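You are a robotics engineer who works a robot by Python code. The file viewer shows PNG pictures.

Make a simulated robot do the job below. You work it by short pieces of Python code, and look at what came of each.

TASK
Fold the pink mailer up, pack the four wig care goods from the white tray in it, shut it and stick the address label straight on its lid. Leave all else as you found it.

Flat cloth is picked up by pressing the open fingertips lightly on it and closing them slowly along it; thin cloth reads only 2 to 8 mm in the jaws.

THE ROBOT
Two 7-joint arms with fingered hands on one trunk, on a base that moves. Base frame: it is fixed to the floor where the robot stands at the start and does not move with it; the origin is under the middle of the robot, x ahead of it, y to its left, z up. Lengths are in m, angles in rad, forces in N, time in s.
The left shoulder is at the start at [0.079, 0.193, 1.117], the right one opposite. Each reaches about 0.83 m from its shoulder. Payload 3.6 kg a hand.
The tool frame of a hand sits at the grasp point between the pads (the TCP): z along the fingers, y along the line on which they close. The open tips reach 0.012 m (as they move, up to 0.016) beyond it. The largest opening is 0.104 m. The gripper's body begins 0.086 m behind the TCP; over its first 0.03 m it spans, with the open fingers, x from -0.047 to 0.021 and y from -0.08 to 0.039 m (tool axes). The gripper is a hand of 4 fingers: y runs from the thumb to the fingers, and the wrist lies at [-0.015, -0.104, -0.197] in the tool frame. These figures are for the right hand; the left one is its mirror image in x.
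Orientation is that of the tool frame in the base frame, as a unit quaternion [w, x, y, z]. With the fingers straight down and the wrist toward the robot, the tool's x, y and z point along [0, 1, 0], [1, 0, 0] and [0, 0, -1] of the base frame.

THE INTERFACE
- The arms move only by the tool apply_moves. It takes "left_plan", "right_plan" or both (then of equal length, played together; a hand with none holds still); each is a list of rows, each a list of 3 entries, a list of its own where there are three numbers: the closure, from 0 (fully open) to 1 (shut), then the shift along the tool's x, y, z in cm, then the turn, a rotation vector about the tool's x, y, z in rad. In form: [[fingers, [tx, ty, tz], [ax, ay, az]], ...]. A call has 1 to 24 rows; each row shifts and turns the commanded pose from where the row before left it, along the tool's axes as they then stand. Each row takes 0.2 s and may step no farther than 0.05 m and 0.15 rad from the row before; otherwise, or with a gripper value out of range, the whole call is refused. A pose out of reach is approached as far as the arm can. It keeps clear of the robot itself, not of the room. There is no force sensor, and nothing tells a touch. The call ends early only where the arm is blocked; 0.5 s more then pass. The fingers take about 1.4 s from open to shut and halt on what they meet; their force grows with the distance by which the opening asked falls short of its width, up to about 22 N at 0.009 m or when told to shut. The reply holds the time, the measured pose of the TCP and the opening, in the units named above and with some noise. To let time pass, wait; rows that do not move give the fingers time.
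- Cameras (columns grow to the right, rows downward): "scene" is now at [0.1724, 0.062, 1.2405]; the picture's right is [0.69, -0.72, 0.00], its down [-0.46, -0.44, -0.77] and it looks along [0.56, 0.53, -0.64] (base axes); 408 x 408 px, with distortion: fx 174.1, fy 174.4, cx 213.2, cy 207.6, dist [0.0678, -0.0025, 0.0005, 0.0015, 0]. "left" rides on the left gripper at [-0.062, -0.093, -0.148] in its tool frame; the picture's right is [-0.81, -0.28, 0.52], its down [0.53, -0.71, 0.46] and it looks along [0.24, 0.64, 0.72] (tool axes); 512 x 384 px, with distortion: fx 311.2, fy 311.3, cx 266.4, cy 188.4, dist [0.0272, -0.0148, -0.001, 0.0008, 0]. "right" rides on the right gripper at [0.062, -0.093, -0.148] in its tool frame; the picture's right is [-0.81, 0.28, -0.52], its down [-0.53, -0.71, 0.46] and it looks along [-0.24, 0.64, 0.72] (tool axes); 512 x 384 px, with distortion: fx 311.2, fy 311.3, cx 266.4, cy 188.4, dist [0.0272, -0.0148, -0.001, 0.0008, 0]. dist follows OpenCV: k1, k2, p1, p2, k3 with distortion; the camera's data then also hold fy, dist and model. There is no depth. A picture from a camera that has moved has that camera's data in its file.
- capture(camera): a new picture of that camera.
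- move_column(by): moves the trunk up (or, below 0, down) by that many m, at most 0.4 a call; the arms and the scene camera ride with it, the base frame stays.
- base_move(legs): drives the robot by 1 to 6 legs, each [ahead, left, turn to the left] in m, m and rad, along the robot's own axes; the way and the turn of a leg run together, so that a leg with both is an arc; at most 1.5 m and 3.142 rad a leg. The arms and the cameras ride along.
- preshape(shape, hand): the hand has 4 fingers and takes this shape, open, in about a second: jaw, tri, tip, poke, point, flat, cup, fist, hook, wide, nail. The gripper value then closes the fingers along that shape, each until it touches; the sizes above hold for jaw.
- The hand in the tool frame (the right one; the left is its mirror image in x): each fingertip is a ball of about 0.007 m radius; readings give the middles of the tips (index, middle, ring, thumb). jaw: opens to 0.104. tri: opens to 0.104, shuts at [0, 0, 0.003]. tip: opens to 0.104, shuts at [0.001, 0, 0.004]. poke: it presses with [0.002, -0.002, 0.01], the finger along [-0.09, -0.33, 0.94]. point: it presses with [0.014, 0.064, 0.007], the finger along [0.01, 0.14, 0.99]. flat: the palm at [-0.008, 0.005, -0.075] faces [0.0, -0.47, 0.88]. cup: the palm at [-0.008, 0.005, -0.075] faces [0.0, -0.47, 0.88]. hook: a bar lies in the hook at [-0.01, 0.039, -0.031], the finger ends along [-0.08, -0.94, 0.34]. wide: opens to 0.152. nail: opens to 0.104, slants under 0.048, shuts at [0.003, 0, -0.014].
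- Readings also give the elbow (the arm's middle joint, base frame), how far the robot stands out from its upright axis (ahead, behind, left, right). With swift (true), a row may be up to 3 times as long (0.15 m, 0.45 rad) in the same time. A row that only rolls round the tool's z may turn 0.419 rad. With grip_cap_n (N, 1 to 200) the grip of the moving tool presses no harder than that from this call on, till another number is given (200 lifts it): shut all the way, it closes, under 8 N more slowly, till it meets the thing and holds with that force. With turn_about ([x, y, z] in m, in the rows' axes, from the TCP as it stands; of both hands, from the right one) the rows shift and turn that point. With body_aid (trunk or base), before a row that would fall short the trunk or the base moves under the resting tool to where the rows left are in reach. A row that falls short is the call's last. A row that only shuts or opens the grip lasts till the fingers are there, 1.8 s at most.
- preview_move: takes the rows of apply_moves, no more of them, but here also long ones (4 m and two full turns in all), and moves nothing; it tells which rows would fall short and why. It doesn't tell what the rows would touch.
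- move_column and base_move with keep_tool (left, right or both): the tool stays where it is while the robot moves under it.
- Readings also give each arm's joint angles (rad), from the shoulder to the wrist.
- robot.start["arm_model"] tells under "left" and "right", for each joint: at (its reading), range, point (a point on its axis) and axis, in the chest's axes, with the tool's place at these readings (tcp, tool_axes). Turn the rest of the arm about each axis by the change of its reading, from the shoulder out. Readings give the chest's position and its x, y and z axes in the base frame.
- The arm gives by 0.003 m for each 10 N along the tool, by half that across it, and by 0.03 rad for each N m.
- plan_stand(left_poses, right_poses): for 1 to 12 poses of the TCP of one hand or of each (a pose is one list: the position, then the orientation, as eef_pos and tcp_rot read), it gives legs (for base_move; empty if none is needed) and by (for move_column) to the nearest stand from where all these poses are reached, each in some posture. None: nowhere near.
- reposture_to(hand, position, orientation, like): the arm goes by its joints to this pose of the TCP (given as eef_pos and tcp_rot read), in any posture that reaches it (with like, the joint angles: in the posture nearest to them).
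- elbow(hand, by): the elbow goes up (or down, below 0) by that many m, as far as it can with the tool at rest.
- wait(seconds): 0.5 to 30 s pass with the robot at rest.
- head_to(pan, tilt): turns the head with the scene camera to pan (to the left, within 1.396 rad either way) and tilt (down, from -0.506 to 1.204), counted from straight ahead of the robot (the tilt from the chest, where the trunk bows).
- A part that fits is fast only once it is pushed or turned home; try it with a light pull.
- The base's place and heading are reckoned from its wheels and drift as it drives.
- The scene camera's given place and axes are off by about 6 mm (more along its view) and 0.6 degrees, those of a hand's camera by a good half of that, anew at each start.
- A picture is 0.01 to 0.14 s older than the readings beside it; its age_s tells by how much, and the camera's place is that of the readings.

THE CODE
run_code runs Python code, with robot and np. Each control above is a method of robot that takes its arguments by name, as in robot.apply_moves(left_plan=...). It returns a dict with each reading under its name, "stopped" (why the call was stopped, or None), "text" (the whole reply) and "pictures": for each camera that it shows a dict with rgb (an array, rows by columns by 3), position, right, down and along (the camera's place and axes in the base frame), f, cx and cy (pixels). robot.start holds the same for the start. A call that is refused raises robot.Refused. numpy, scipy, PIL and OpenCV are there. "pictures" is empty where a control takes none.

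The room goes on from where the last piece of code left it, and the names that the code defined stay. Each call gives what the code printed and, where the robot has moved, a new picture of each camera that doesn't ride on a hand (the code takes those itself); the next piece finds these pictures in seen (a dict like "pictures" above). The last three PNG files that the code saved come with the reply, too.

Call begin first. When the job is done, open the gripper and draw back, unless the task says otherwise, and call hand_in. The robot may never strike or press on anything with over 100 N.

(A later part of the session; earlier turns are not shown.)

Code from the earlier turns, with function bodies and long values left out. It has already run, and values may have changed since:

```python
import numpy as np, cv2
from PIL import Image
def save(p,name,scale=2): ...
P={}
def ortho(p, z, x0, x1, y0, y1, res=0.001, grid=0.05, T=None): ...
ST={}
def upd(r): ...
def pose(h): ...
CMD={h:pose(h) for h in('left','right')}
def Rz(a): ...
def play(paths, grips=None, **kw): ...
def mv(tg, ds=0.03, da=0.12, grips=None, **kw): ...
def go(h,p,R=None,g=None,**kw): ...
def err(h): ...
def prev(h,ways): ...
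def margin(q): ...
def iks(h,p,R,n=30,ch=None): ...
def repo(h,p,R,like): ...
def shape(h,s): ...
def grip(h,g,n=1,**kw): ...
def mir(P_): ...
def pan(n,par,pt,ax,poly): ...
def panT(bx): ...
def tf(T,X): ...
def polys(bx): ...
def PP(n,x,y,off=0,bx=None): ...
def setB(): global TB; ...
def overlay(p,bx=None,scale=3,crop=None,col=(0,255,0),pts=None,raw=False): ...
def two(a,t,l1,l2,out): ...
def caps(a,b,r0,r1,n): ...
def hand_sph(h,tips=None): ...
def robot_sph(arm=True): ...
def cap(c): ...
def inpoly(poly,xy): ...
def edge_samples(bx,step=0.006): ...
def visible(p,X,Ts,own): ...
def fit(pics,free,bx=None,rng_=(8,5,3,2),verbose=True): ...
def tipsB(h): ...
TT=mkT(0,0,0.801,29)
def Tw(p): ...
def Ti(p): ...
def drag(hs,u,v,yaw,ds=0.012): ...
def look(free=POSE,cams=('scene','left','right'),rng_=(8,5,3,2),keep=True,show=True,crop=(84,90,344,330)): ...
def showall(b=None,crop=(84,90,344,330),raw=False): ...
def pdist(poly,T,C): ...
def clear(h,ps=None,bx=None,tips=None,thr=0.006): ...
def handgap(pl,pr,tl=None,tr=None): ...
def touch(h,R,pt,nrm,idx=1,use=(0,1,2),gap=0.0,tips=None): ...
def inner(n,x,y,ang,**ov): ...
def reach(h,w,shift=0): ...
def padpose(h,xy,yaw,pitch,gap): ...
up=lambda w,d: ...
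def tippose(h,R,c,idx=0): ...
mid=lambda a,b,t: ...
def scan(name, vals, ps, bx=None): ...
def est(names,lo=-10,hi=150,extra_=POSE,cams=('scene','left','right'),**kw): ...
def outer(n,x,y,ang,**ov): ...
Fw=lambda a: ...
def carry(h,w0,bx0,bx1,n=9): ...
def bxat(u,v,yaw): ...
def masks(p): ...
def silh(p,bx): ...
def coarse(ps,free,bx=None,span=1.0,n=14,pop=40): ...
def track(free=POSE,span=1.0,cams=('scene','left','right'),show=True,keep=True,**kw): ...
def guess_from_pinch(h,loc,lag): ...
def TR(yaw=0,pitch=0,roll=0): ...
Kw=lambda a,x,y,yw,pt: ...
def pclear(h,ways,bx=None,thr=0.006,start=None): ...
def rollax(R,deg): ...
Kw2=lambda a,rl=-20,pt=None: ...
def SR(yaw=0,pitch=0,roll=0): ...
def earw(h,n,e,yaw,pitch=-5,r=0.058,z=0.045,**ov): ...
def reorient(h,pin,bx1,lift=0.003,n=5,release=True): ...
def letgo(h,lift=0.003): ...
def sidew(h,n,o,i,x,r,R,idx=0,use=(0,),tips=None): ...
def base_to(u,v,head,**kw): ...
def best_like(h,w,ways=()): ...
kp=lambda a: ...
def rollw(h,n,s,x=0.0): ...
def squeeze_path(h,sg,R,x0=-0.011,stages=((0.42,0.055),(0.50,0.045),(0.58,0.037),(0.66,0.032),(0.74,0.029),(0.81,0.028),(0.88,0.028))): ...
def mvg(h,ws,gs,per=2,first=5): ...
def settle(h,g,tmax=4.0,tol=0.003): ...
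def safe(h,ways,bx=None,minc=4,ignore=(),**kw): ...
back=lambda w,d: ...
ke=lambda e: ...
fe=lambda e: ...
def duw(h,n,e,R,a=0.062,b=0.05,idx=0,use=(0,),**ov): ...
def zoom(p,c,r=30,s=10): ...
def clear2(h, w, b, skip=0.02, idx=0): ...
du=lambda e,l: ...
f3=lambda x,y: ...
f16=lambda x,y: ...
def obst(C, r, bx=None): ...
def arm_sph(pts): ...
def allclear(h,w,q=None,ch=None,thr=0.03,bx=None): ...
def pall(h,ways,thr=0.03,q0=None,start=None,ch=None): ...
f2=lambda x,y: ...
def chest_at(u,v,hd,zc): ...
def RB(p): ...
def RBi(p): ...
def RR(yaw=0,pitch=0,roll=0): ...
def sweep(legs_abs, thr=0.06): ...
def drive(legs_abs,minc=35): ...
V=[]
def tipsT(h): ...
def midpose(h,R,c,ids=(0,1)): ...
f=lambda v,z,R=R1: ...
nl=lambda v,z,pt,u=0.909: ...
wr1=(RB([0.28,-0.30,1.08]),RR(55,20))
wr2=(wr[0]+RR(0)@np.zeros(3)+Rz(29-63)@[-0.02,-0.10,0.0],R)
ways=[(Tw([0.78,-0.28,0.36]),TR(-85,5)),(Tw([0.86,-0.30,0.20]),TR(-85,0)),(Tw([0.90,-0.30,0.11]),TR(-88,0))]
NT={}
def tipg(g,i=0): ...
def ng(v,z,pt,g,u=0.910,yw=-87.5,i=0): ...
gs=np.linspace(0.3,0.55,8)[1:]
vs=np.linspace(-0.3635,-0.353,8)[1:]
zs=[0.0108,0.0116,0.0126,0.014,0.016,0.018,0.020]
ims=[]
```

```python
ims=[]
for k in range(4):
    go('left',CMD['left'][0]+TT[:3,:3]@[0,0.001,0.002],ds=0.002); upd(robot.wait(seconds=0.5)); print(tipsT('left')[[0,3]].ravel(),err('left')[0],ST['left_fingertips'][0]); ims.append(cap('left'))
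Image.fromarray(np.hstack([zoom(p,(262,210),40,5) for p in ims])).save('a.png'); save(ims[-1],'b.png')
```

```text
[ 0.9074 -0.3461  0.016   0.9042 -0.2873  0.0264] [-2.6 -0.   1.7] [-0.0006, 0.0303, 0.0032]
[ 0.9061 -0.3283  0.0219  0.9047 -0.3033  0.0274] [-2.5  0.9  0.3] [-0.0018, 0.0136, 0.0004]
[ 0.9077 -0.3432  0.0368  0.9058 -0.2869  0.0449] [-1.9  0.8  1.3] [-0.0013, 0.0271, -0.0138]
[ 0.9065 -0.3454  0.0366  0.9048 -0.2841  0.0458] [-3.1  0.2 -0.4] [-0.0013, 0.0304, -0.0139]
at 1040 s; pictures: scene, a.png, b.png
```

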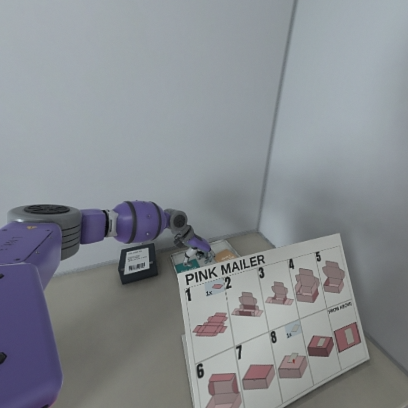

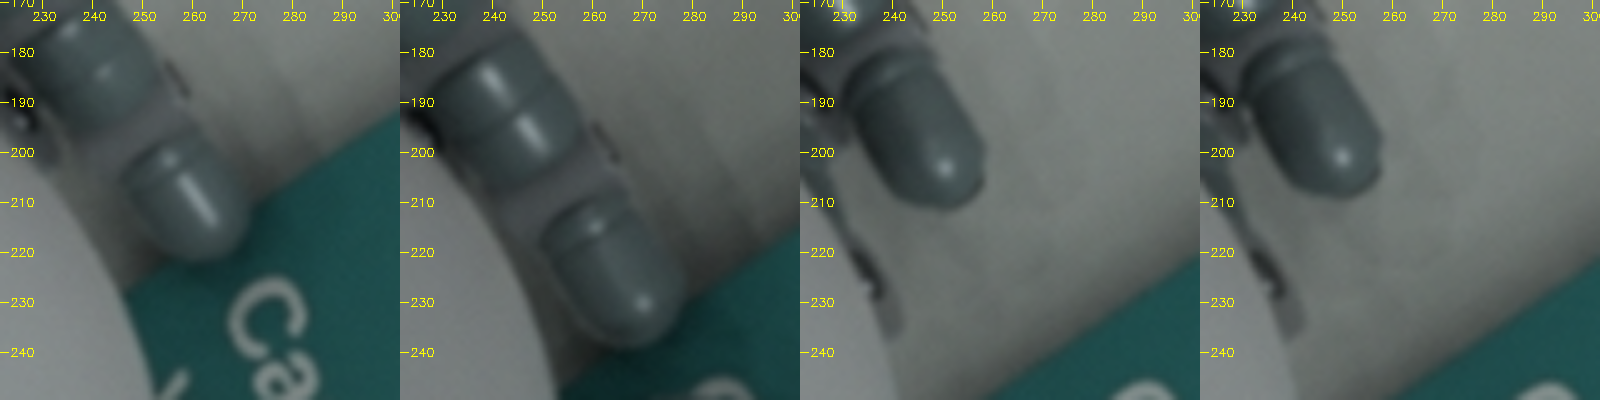

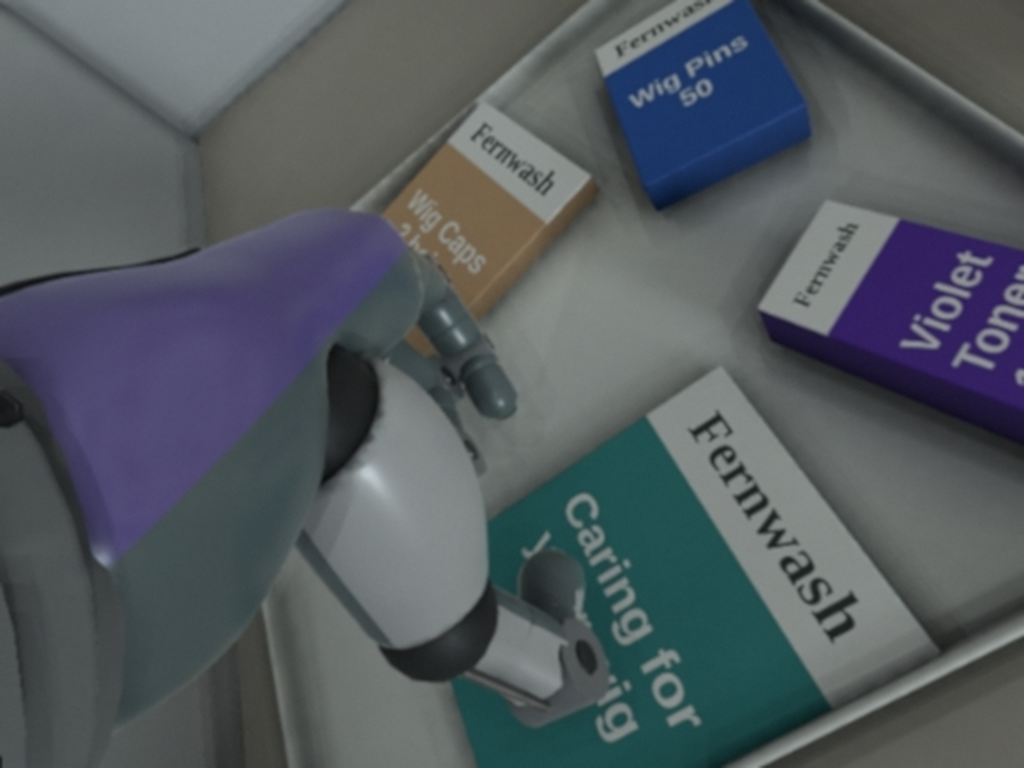

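```python
go('left',*up(CMD['left'],0.05),ds=0.015)
w=(Tw([0.87,-0.27,0.21]),TR(-85,0)); safe('left',[w],ignore=('card',)); shape('left','tri'); upd(robot.wait(seconds=0.5))
P['l']=cap('left'); V0=V[0]
Image.fromarray(np.hstack([ortho(p,0.011,0.70,1.07,-0.60,-0.2,res=0.0005,T=TT) for p in(V0,P['l'])])).save('a.png')
```

```text
at 1044 s; pictures: scene, a.png
```

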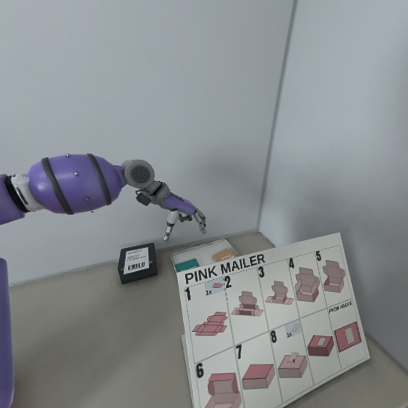

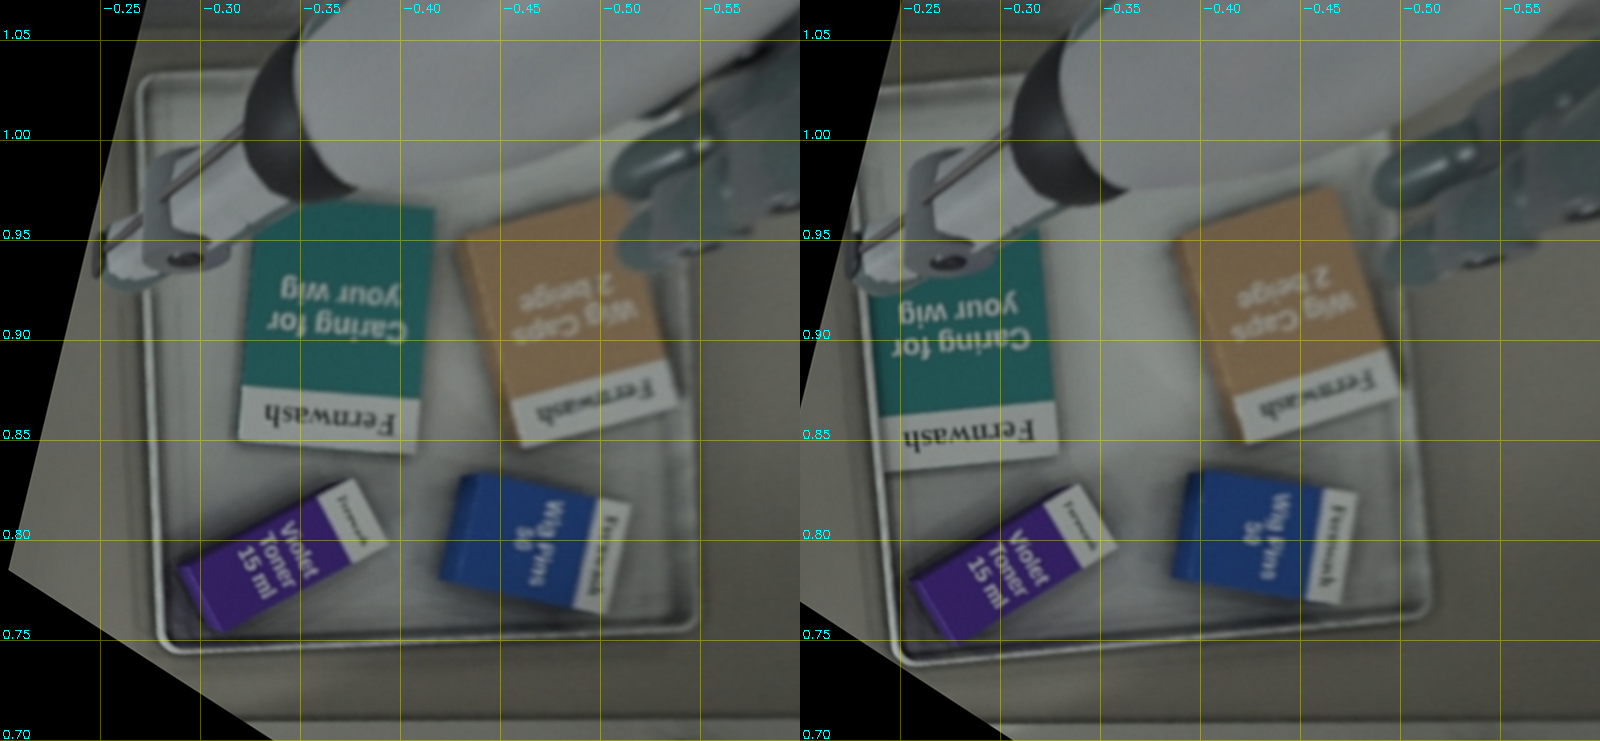

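```python
grip('left',0.35,n=2); upd(robot.wait(seconds=0.6)); TT3=np.array(ST['left_fingertips']); print(TT3)
R2=TR(-87,16); th=lambda v,z:(Tw([0.903,v,z])-R2@TT3[3],R2)
print(pall('left',[th(-0.212,0.05),th(-0.212,0.011),th(-0.274,0.011)],0.03))
mv({'left':[th(-0.212,0.05)]}); mv({'left':[th(-0.212,0.0105)]},ds=0.008); print(tipsT('left')[[0,3]],err('left')[0])
mv({'left':[th(-0.274,0.0105)]},ds=0.005); mv({'left':[th(-0.266,0.03)]},ds=0.01)
safe('left',[(Tw([0.88,-0.31,0.15]),TR(-87,0))],ignore=('card',)); upd(robot.wait(seconds=0.5))
P['l']=cap('left'); Image.fromarray(np.hstack([ortho(p,0.007,0.70,1.07,-0.60,-0.2,res=0.0005,grid=0.02,T=TT) for p in(V0,P['l'])])).save('a.png')
```

```text
[[-0.0089  0.0416  0.0043]
 [ 0.0101  0.0417  0.0031]
 [ 0.0247 -0.006  -0.0553]
 [ 0.0002 -0.0418  0.0026]]
({'ikfail': (2, 0.016), 'table': ('th', 4, 1)}, 0.01, array([ 1.71,  1.47, -1.83,  1.49,  2.85, -0.33, -1.54]))
!! None ['left hand out of reach, approached as far as the arm can: row 5 (row 5: joint 3, 5 at its end (1 is at the shoulder); short by 0.005 m and 0.0 rad)']
  err left [-0.0031  0.0017  0.0066]
[[ 0.8962 -0.29    0.0384]
 [ 0.9011 -0.209   0.0171]] [0. 0. 0.]
!! None ['left hand out of reach, approached as far as the arm can: row 2 (row 2: joint 3, 5 at its end (1 is at the shoulder); short by 0.006 m and 0.0 rad)']
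  err left [-0.0313  0.0519  0.0064]
!! None ['left hand out of reach, approached as far as the arm can: row 3 (row 3: joint 3, 5 at its end (1 is at the shoulder); short by 0.01 m and 0.0 rad)']
  err left [-0.0193  0.029  -0.0073]
at 1052 s; pictures: scene, a.png
```

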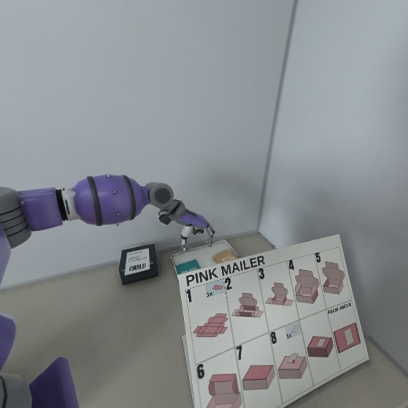

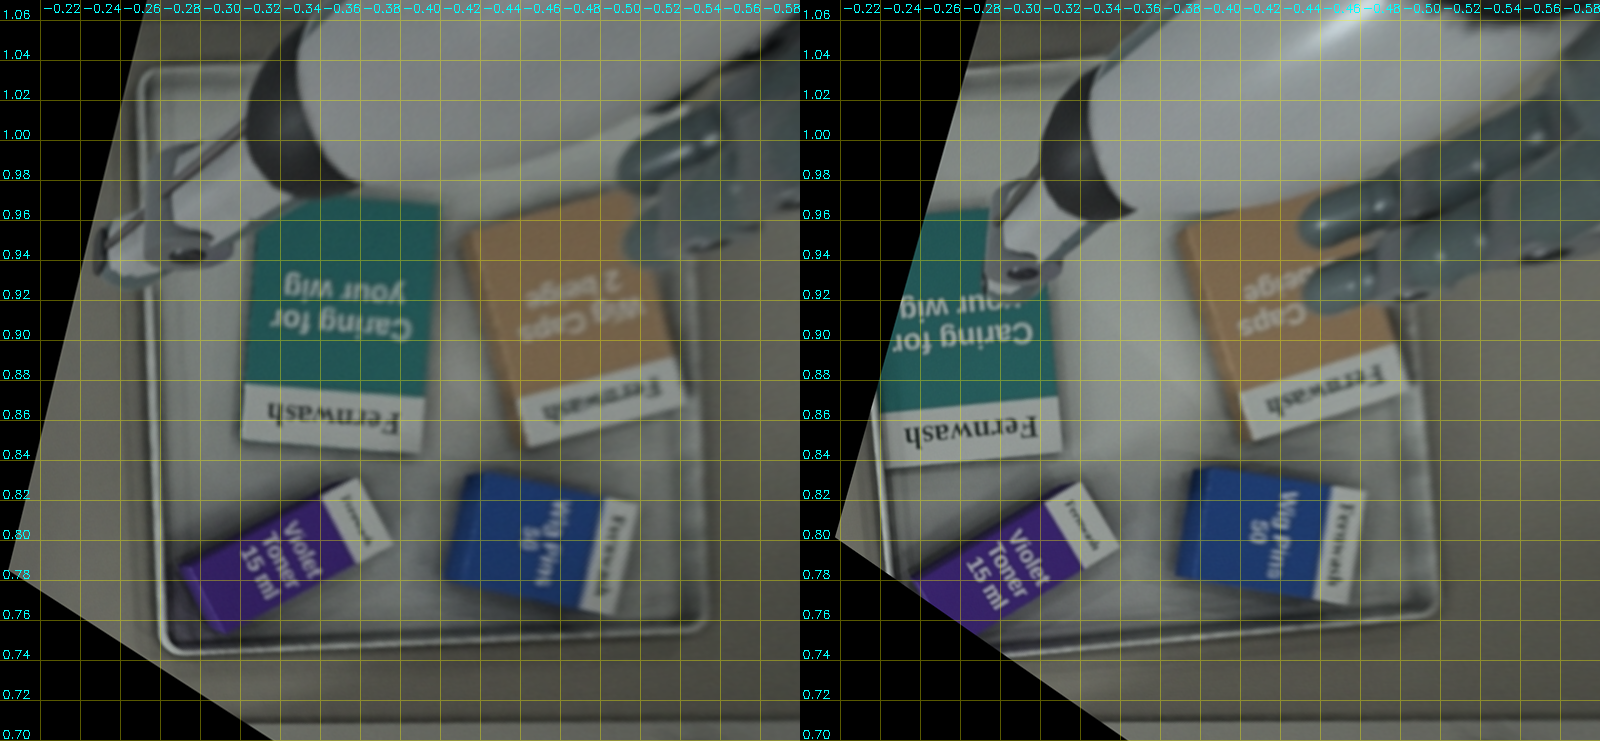

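```python
print(ST['left_joint angles'],Ti(ST['left_elbow']))
R2=TR(-80,4); th=lambda v,z:(Tw([0.903,v,z])-R2@TT3[3],R2)
ways=[th(-0.212,0.05),th(-0.212,0.011),th(-0.274,0.011)]
print(pall('left',ways,0.03)); s=prev('left',ways); print(s[:200]); assert s.startswith('every')
mv({'left':[th(-0.212,0.05)]}); mv({'left':[th(-0.212,0.0105)]},ds=0.008); print(tipsT('left')[[0,3]],err('left')[0],ST['left_joint angles'])
mv({'left':[th(-0.274,0.0105)]},ds=0.005); mv({'left':[th(-0.266,0.03)]},ds=0.01)
safe('left',[(Tw([0.88,-0.31,0.15]),TR(-87,0))],ignore=('card',)); upd(robot.wait(seconds=0.5))
P['l']=cap('left'); Image.fromarray(np.hstack([ortho(p,0.007,0.70,1.07,-0.60,-0.2,res=0.0005,grid=0.02,T=TT) for p in(V0,P['l'])])).save('a.png')
```

```text
[2.382, 1.557, -2.019, 1.719, 1.761, -0.838, -0.34] [0.77549261 0.06303736 0.377     ]
({'table': ('th', 4, 1)}, 0.25, array([ 2.16,  1.37, -2.31,  1.49,  2.18, -0.28, -0.67]))
every row is in reach
left fingertips at the last pose, as now bent (base frame): [[0.967, 0.129, 0.816], [0.981, 0.141, 0.816], [0.96, 0.191, 0.871], [0.921, 0.199, 0.811]]
[[ 0.9079 -0.295   0.0152]
 [ 0.9018 -0.2114  0.0108]] [-1.1  0.1  0.5] [2.121, 1.573, -2.225, 1.581, 2.119, -0.34, -0.74]
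at 1061 s; pictures: scene, a.png
```

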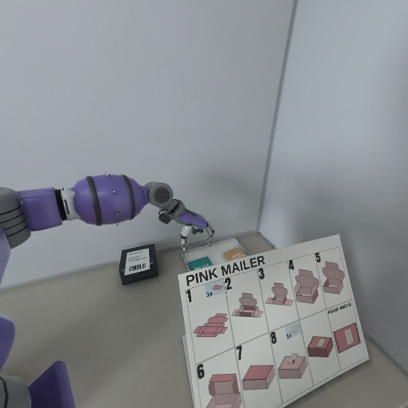

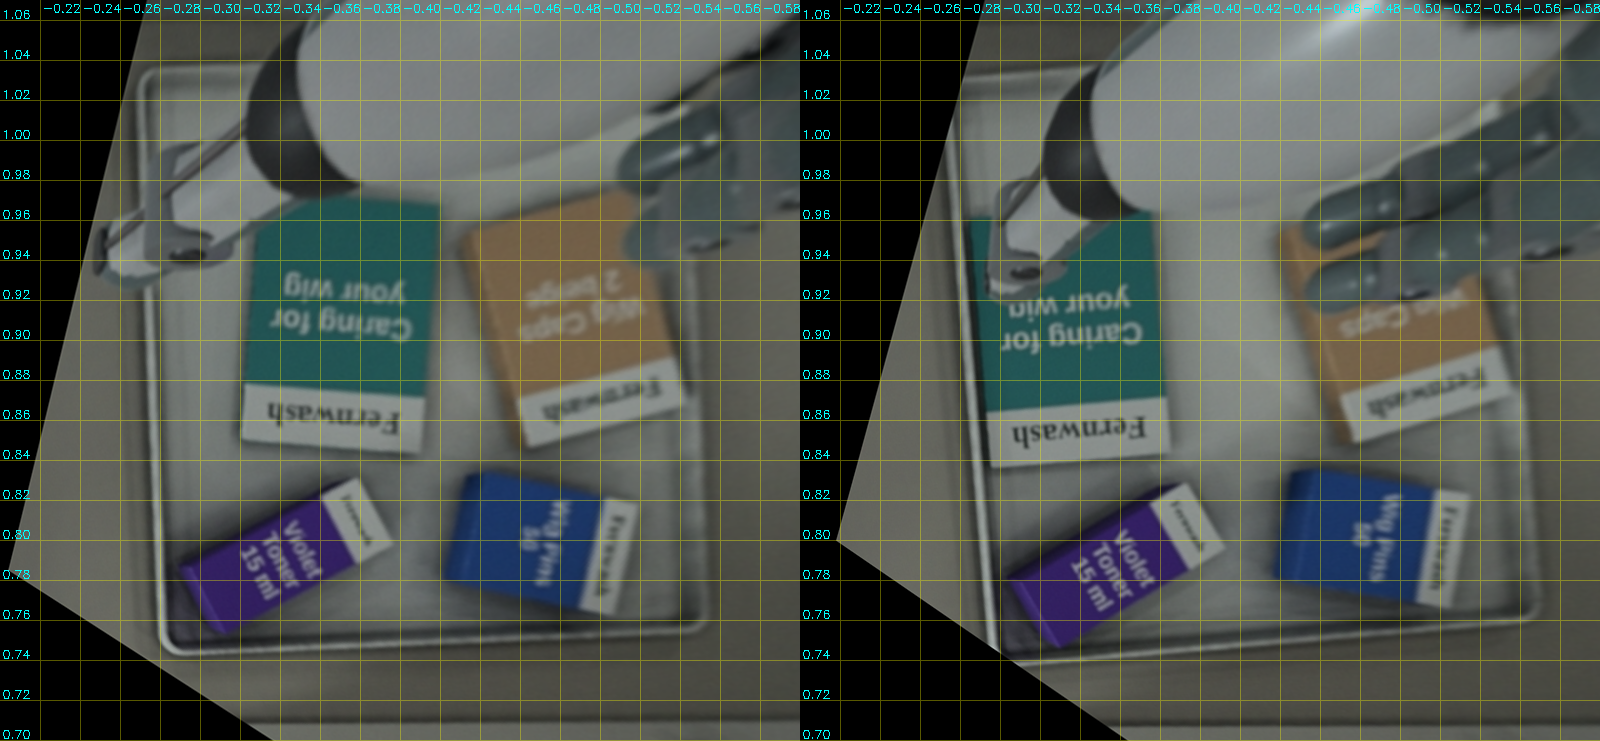

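```python
BK=dict(p=np.array([0.902,-0.290,0.0037]),yaw=-85.3,L=0.0897,t=0.003,r=0.007)
IDX=np.array([-0.0086,0.041,0.004])
def bkframe(th):
    ea=Rz(BK['yaw'])@[1,0,0]; z=np.array([0,0,1.]); c,s=np.cos(np.radians(th)),np.sin(np.radians(th))
    return BK['p']+BK['t']*s*ea, c*ea+s*z, -s*ea+c*z, ea
def rollpose(th,psi,d,psi0=-9,roll=12,an=None):
    L,t,r=BK['L'],BK['t'],BK['r']; g0=np.degrees(np.arcsin((r-t)/r)); rho=th+psi0-psi; sf=np.degrees(t/r)
    if rho<g0: g=np.radians(rho-g0); a,n=L+r*np.cos(g),t-r*np.sin(g)
    elif rho<g0+sf: a,n=L+r,t-r*np.radians(rho-g0)
    else: g=np.radians(min(90,rho-g0-sf)); a,n=L+r*np.cos(g),-r*np.sin(g)
    if an: a,n=an
    p,da,dn,ea=bkframe(th); c=p+a*da+n*dn-d*ea; R=TR(BK['yaw'],psi,roll)
    return (Tw(c)-R@IDX,R)
specR=[(0,-9,0.002),(1.5,-14,0.0035),(4,-22,0.005),(8,-32,0.0065),(14,-42,0.008),(24,-51,0.0095),(38,-57,0.0105),(52,-60,0.011),(66,-62,0.011)]
ways=[up(rollpose(0,-9,-0.01),0.02),rollpose(0,-9,-0.01)]+[rollpose(*s) for s in specR]
print([reach('left',w) for w in ways],pall('left',ways,0.04)); print(prev('left',ways)[:200])
```

```text
[0.484, 0.489, 0.483, 0.49, 0.505, 0.528, 0.554, 0.576, 0.584, 0.58, 0.571] ({'table': ('f0', 3, 1)}, 0.33, array([ 2.17,  0.68, -2.24,  0.84,  1.76, -1.57, -0.46]))
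every row is in reach
left fingertips at the last pose, as now bent (base frame): [[0.948, 0.156, 0.887], [0.963, 0.163, 0.889], [0.984, 0.139, 0.96], [0.934, 0.191, 0.962]]
at 1061 s; pictures: scene
```

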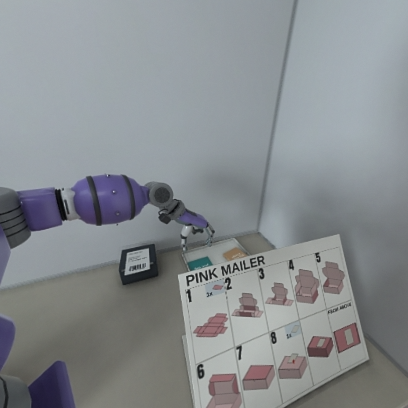

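```python
def avgerr(h,n=4):
    E=[]
    for i in range(n): upd(robot.wait(seconds=0.5)); E.append((pose(h)[0]-CMD[h][0])@TT[:3,:3])
    return np.round(np.mean(E,0)*1000,2)
w0=rollpose(0,-9,-0.006)
mv({'left':[up(w0,0.02)]}); 
for dz in(0.003,0.0008,-0.0002,-0.0012):
    mv({'left':[up(w0,dz)]},ds=0.004); print(dz,avgerr('left'),tipsT('left')[0])
mv({'left':[up(w0,0.002)]},ds=0.002)
P['l']=cap('left'); Image.fromarray(np.hstack([zoom(P['l'],(262,210),40,8),ortho(P['l'],0.007,0.82,0.98,-0.42,-0.26,res=0.00025,grid=0.01,T=TT)[:640]])).save('a.png')
```

```text
0.003 [0.01 2.95 0.73] [ 0.9102 -0.3887  0.0141]
0.0008 [-0.85  2.22  2.36] [ 0.9094 -0.3894  0.0135]
-0.0002 [-1.04  2.04  2.91] [ 0.9092 -0.3898  0.0132]
-0.0012 [-0.2   1.32  3.66] [ 0.9103 -0.3895  0.0141]
at 1074 s; pictures: scene, a.png
```

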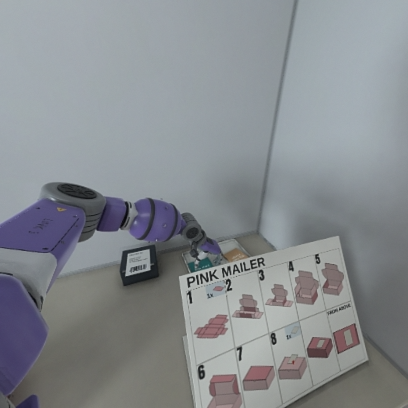

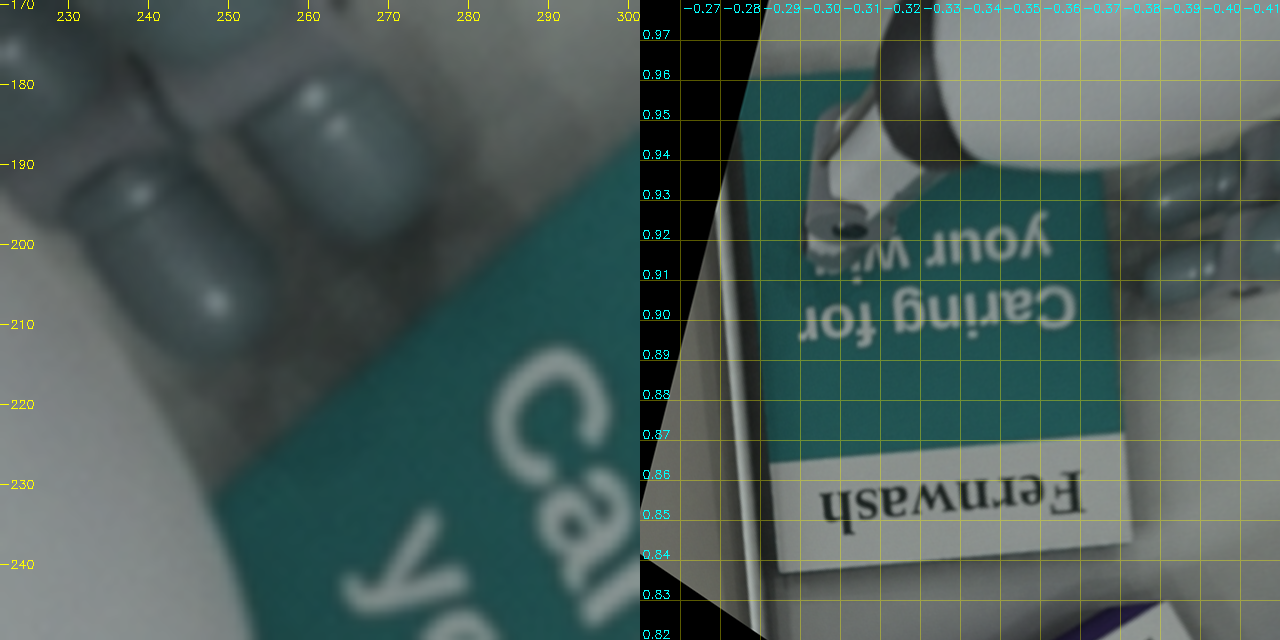

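```python
OFFZ=0.0024
rp=lambda *a,**k:up(rollpose(*a,**k),OFFZ)
mv({'left':[up(rp(0,-9,-0.0015),0.0015),rp(0,-9,-0.0012)]},ds=0.002); mv({'left':[rp(0,-9,0.002)]},ds=0.001); ims=[cap('left')]
print(mv({'left':[rp(*s) for s in specR[1:3]]},ds=0.02,da=0.035)); ims.append(cap('left'))
print(mv({'left':[rp(*s) for s in specR[3:5]]},ds=0.02,da=0.05),tipsT('left')[0],err('left')); ims.append(cap('left'))
Image.fromarray(np.hstack([zoom(p,(262,210),44,6) for p in ims])).save('a.png'); save(ims[-1],'b.png')
```

```text
True
True [ 0.9097 -0.3723  0.0321] (array([-1.1,  3.3,  0.8]), array([-0. , -0. ,  0.1]))
at 1080 s; pictures: scene, a.png, b.png
```

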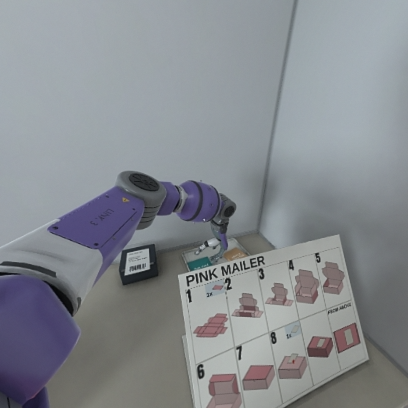

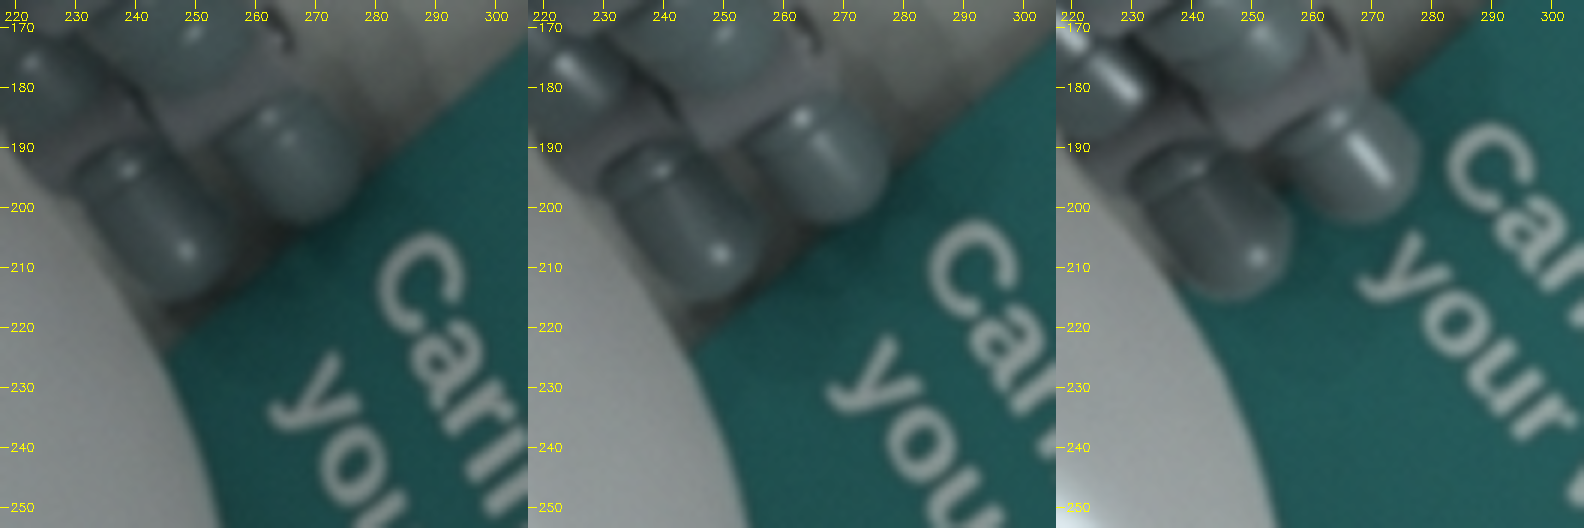

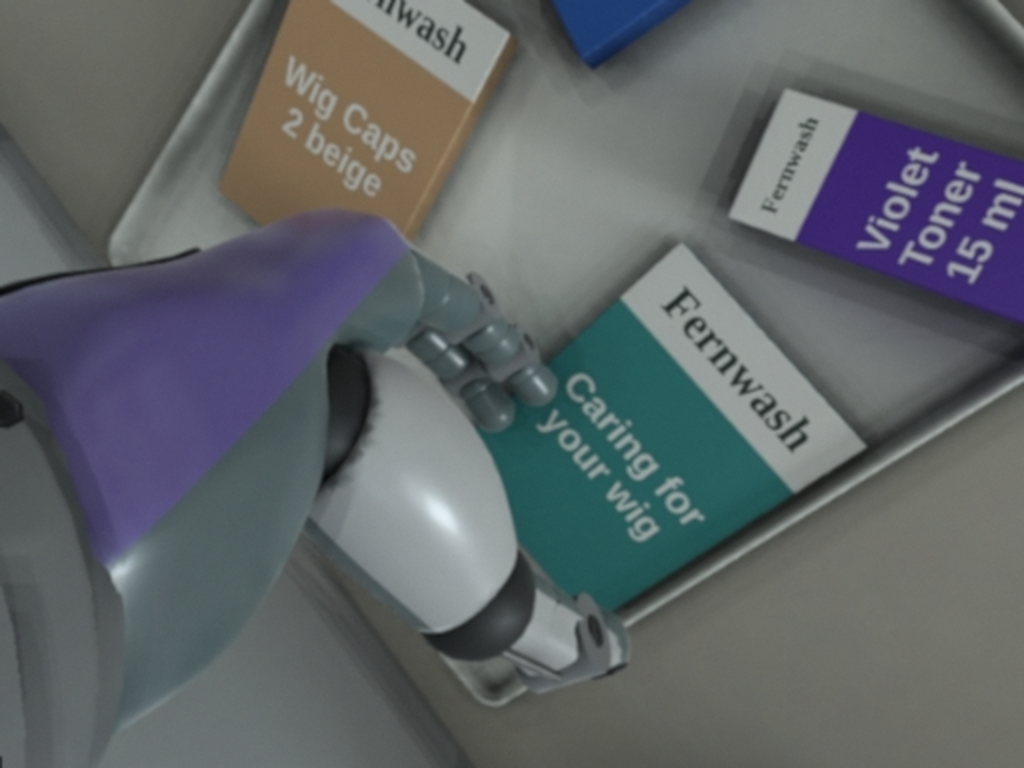

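```python
R1=TR(-85,-10); MID=np.array([0.0003,0.0412,0.004])
f=lambda u,v,z,R=R1:(Tw([u,v,z])-R@MID,R)
ways=[up(CMD['left'],0.02),f(0.903,-0.335,0.05),f(0.903,-0.335,0.018)]
s=prev('left',ways); assert s.startswith('every'),s
mv({'left':ways[:2]}); P['l']=cap('left'); a=ortho(P['l'],0.007,0.80,1.0,-0.48,-0.26,res=0.0003,grid=0.02,T=TT)
mv({'left':ways[2:]},ds=0.01); mv({'left':[f(0.903,-0.335,0.0125)]},ds=0.002); print(err('left')[0],tipsT('left')[:2,2])
mv({'left':[f(0.903,-0.36,0.0125)]},ds=0.003); print(err('left')[0])
mv({'left':[f(0.903,-0.36,0.03),f(0.903,-0.38,0.10,TR(-85,0))]},ds=0.015); upd(robot.wait(seconds=0.5))
P['l']=cap('left'); Image.fromarray(np.hstack([a,ortho(P['l'],0.007,0.80,1.0,-0.48,-0.26,res=0.0003,grid=0.02,T=TT)])).save('a.png')
```

```text
[-0.8  1.4  2.7] [0.0154 0.0161]
[-0.7  1.7  3.7]
at 1088 s; pictures: scene, a.png
```

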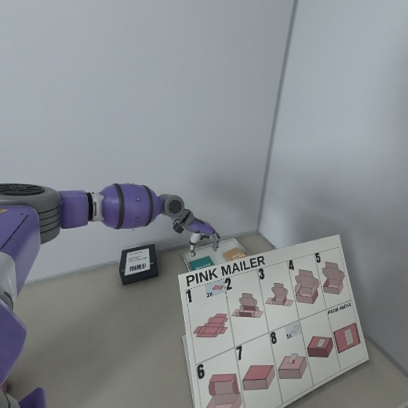

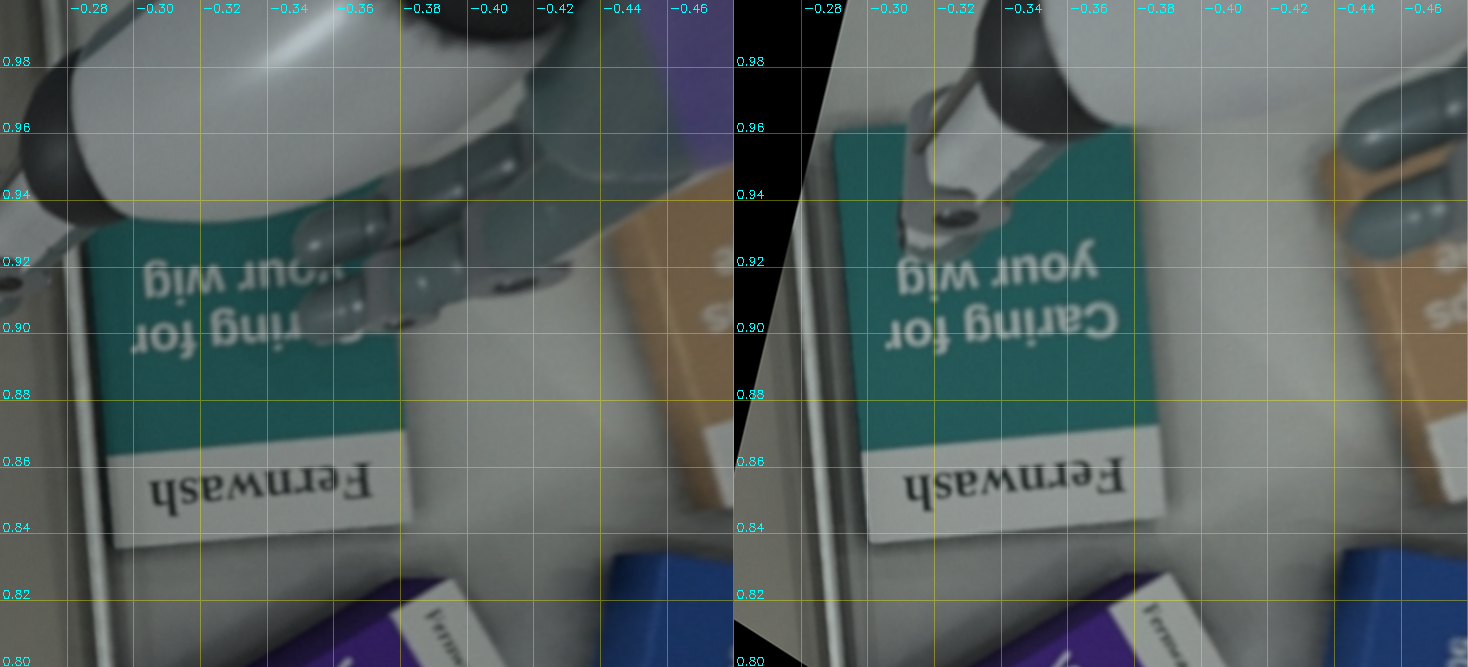

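```python
mv({'left':[f(0.903,-0.312,0.04)]}); mv({'left':[f(0.903,-0.312,0.018)]},ds=0.01); mv({'left':[f(0.903,-0.312,0.013)]},ds=0.002); print(err('left')[0],tipsT('left')[[0,1,3],2])
mv({'left':[f(0.903,-0.385,0.013)]},ds=0.004); print(err('left')[0])
mv({'left':[f(0.903,-0.385,0.03),f(0.903,-0.39,0.10,TR(-85,0))]},ds=0.015); upd(robot.wait(seconds=0.5))
P['l']=cap('left'); Image.fromarray(ortho(P['l'],0.007,0.80,1.0,-0.50,-0.26,res=0.00025,grid=0.02,T=TT)).save('a.png')
```

```text
[-0.1  0.8  1.9] [0.0155 0.0154 0.0299]
[1.4 2.2 2. ]
at 1098 s; pictures: scene, a.png
```

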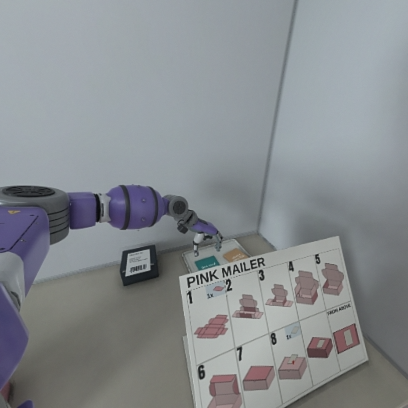

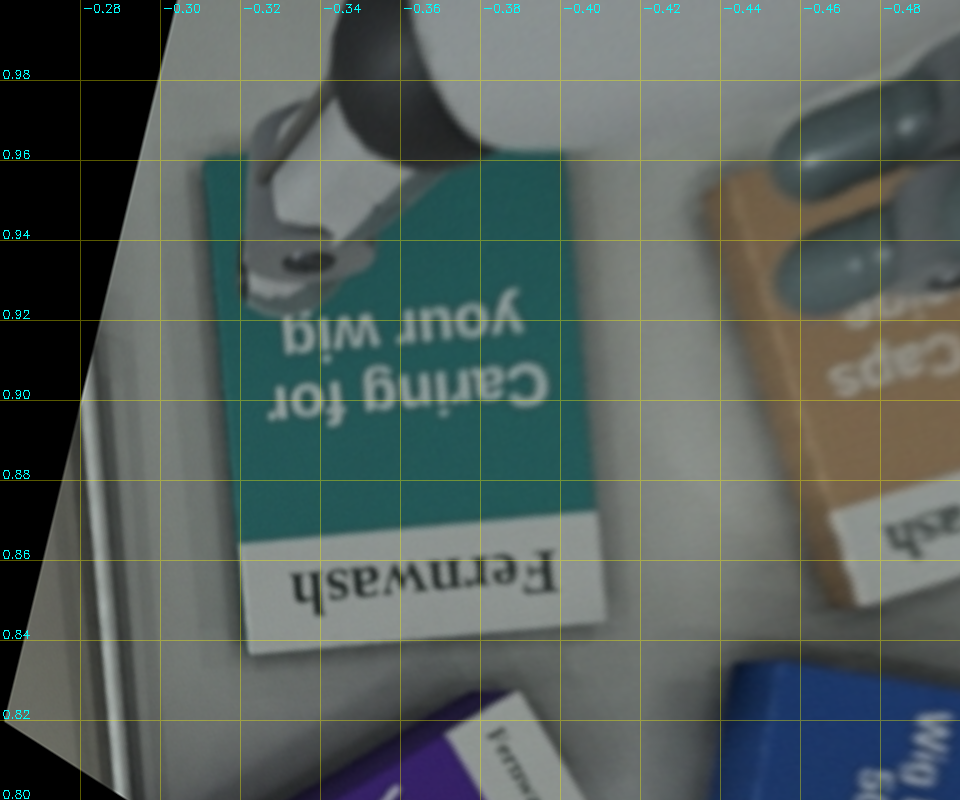

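```python
grip('left',0.05,n=2); upd(robot.wait(seconds=0.5))
Rg=TR(-85,0.5); pg=np.array([0.904,-0.3625,0.0])
go('left',Tw(pg+[0,0,0.03]),Rg,ds=0.02)
go('left',Tw(pg+[0,0,0.0112]),Rg,ds=0.004); upd(robot.wait(seconds=0.5)); print(err('left')[0],tipsT('left')[[0,1,3]])
grip('left',1.0,grip_cap_n=4); upd(robot.wait(seconds=0.7)); print(ST['left_width'],tipsT('left')[[0,1,3]],err('left')[0])
THB=np.array(ST['left_fingertips'][3]); tc=CMD['left'][0]+CMD['left'][1]@THB
tw=lambda c,yw,pt:(np.array(c)-TR(yw,pt)@THB,TR(yw,pt))
print(prev('left',[tw(tc,-85,15)])[:150])
ims=[]
for pt,dz in((3,0),(7,0.0005),(15,0.001)):
    mv({'left':[tw(tc+[0,0,dz],-85,pt)]},da=0.03); print(ST['left_width'],tipsT('left')[[0,1,3],1:].ravel(),err('left')[0]); ims.append(cap('left'))
    if ST['left_width']<0.08: break
save(ims[-1],'a.png'); print(ST['left_joint angles'])
```

```text
[2.  1.1 3.4] [[ 0.9027 -0.4188  0.0118]
 [ 0.9209 -0.4176  0.0119]
 [ 0.9013 -0.3059  0.0118]]
0.081 [[ 0.9025 -0.4125  0.0107]
 [ 0.9199 -0.4107  0.0117]
 [ 0.9017 -0.3128  0.0109]] [2.  1.4 3.6]
every row is in reach
left fingertips at the last pose, as now bent (base frame): [[0.986, 0.08, 0.834], [1.001, 0.09, 0.834], [0.974, 0.157, 0.878], 
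0.0808 [-0.407   0.0146 -0.4068  0.0163 -0.313   0.0118] [1.4 2.5 4.3]
0.0784 [-0.4036  0.0245 -0.406   0.0244 -0.315   0.0142] [1.4 2.9 5.2]
[1.67, 1.29, -1.719, 1.37, 2.129, -0.372, -0.742]
at 1106 s; pictures: scene, a.png
```

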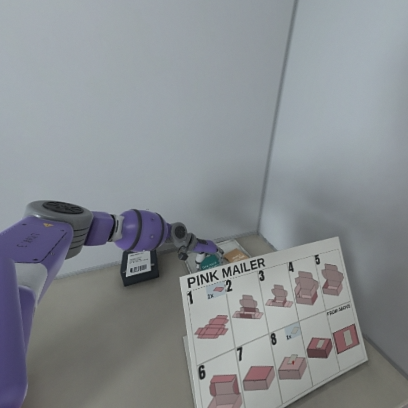

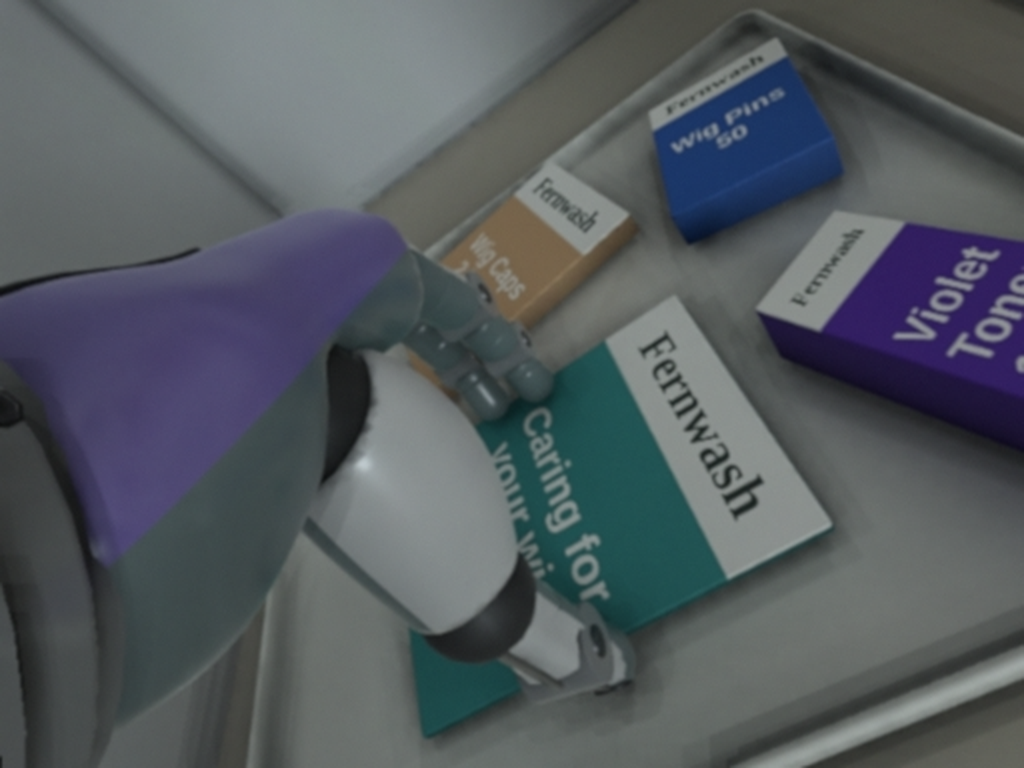

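```python
go('left',*up(CMD['left'],0.025),ds=0.006); grip('left',0.35,n=2,grip_cap_n=200)
mv({'left':[(Tw([0.88,-0.35,0.13]),TR(-85,0))]}); upd(robot.wait(seconds=0.5))
P['l']=cap('left'); Image.fromarray(ortho(P['l'],0.007,0.74,1.06,-0.58,-0.26,res=0.00035,grid=0.02,T=TT)).save('a.png')
```

```text
at 1110 s; pictures: scene, a.png
```

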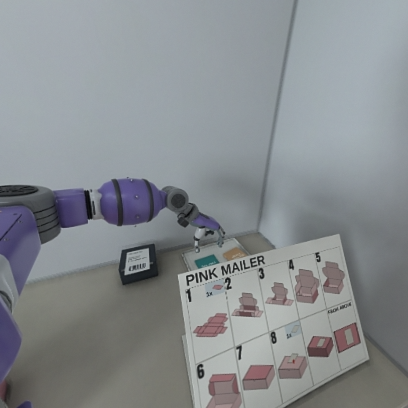

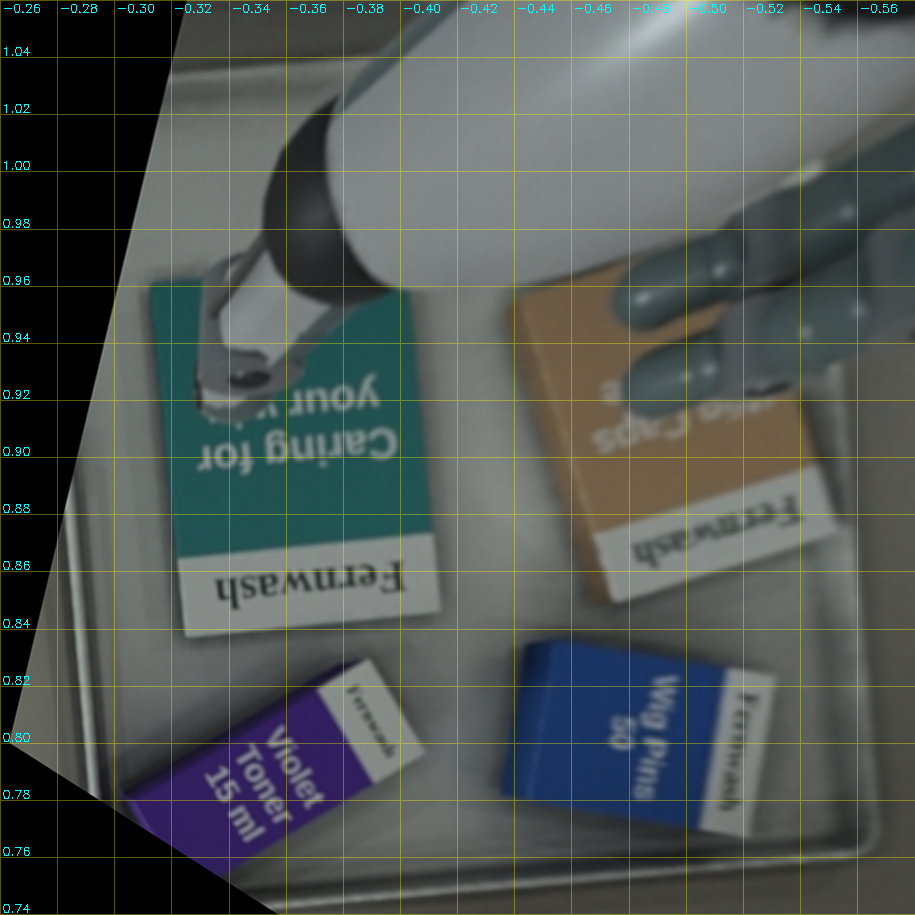

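```python
shape('left','tip'); grip('left',0.42,n=3); upd(robot.wait(seconds=0.7)); print(ST['left_fingertips'])
R3=TR(-84.5,0.5); e_u=Rz(5.5)@[1,0,0]
p0=np.array([0.8415,-0.3695,0.0])-0.011*e_u
f3p=lambda d,z:(Tw(p0+d*e_u+[0,0,z]),R3)
ways=[f3p(0,0.05),f3p(0,0.0155),f3p(0.069,0.0155)]; print(pall('left',ways,0.03)); s=prev('left',ways); assert s.startswith('every'),s
mv({'left':[ways[0]]}); mv({'left':[f3p(0,0.018)]},ds=0.008); mv({'left':[f3p(0,0.0152)]},ds=0.002); print(avgerr('left',2),tipsT('left')[[0,3]])
mv({'left':[f3p(0.069,0.0152)]},ds=0.005); print(err('left')[0])
mv({'left':[f3p(0.063,0.035),(Tw([0.90,-0.36,0.14]),TR(-80,0))]},ds=0.015); upd(robot.wait(seconds=0.5))
P['l']=cap('left'); Image.fromarray(ortho(P['l'],0.007,0.74,1.08,-0.58,-0.26,res=0.00035,grid=0.02,T=TT)).save('a.png')
```

```text
[[0.0006, 0.037, 0.0034], [0.008, -0.0043, -0.0466], [0.0248, -0.0069, -0.0567], [0.0, -0.0377, 0.0029]]
({'table': ('th', 5, 1)}, 0.75, array([ 1.76,  1.26, -1.75,  1.39,  1.88, -0.49, -0.47]))
[2.25 1.2  2.5 ] [[ 0.8372 -0.4062  0.0146]
 [ 0.829  -0.3319  0.0145]]
[-0.6  0.5  1.5]
at 1124 s; pictures: scene, a.png
```

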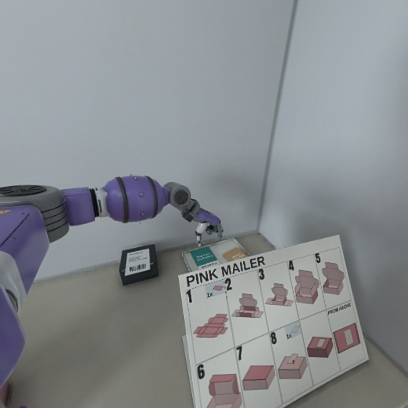

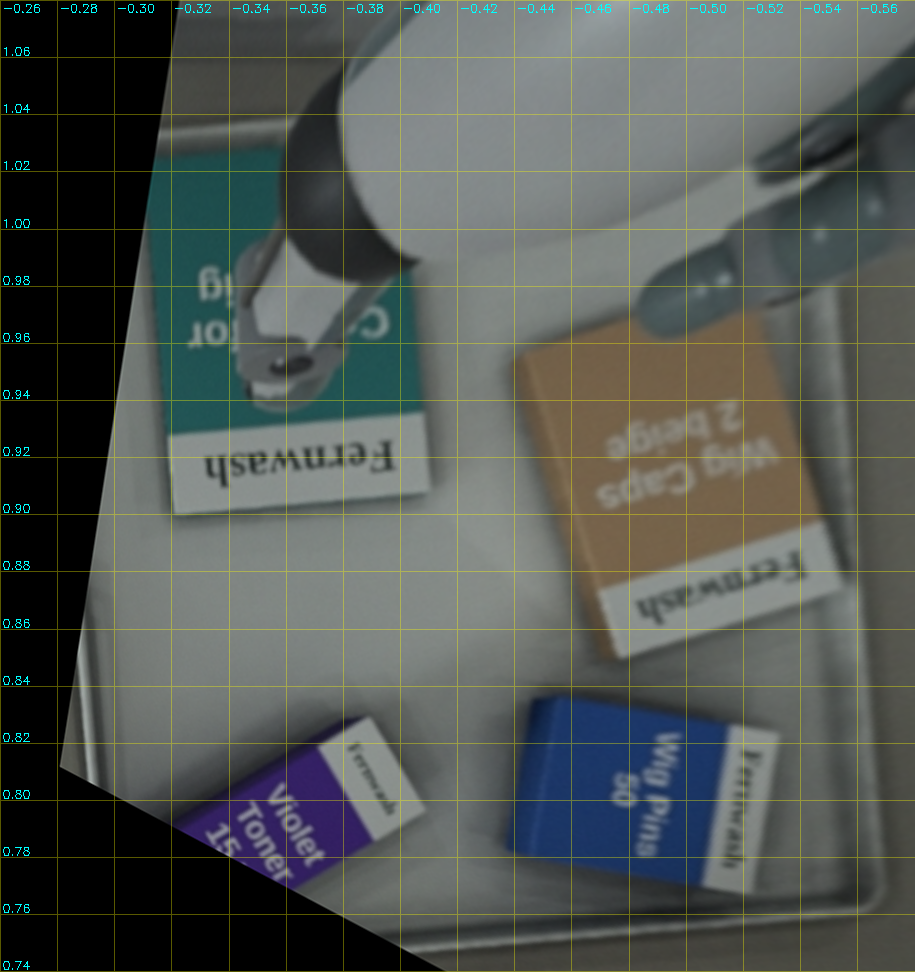

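```python
shape('left','tri'); grip('left',0.12,n=2)
w=(Tw([0.815,-0.45,0.09]),TR(-99,0)); print(pall('left',[w],0.05)); safe('left',[w],ignore=('card',)); upd(robot.wait(seconds=0.5))
P['l']=cap('left'); Image.fromarray(ortho(P['l'],0.024,0.74,0.88,-0.58,-0.38,res=0.0002,grid=0.01,T=TT)).save('a.png'); save(P['l'],'b.png'); print(Ti(P['l']['position']),Ti(ST['left_elbow']))
```

```text
({}, 0.94, array([ 1.87,  1.11, -1.63,  1.49,  1.73, -0.73, -0.36]))
[ 0.76726424 -0.34731958  0.23798535] [ 0.79212461 -0.07320854  0.3593    ]
at 1129 s; pictures: scene, a.png, b.png
```

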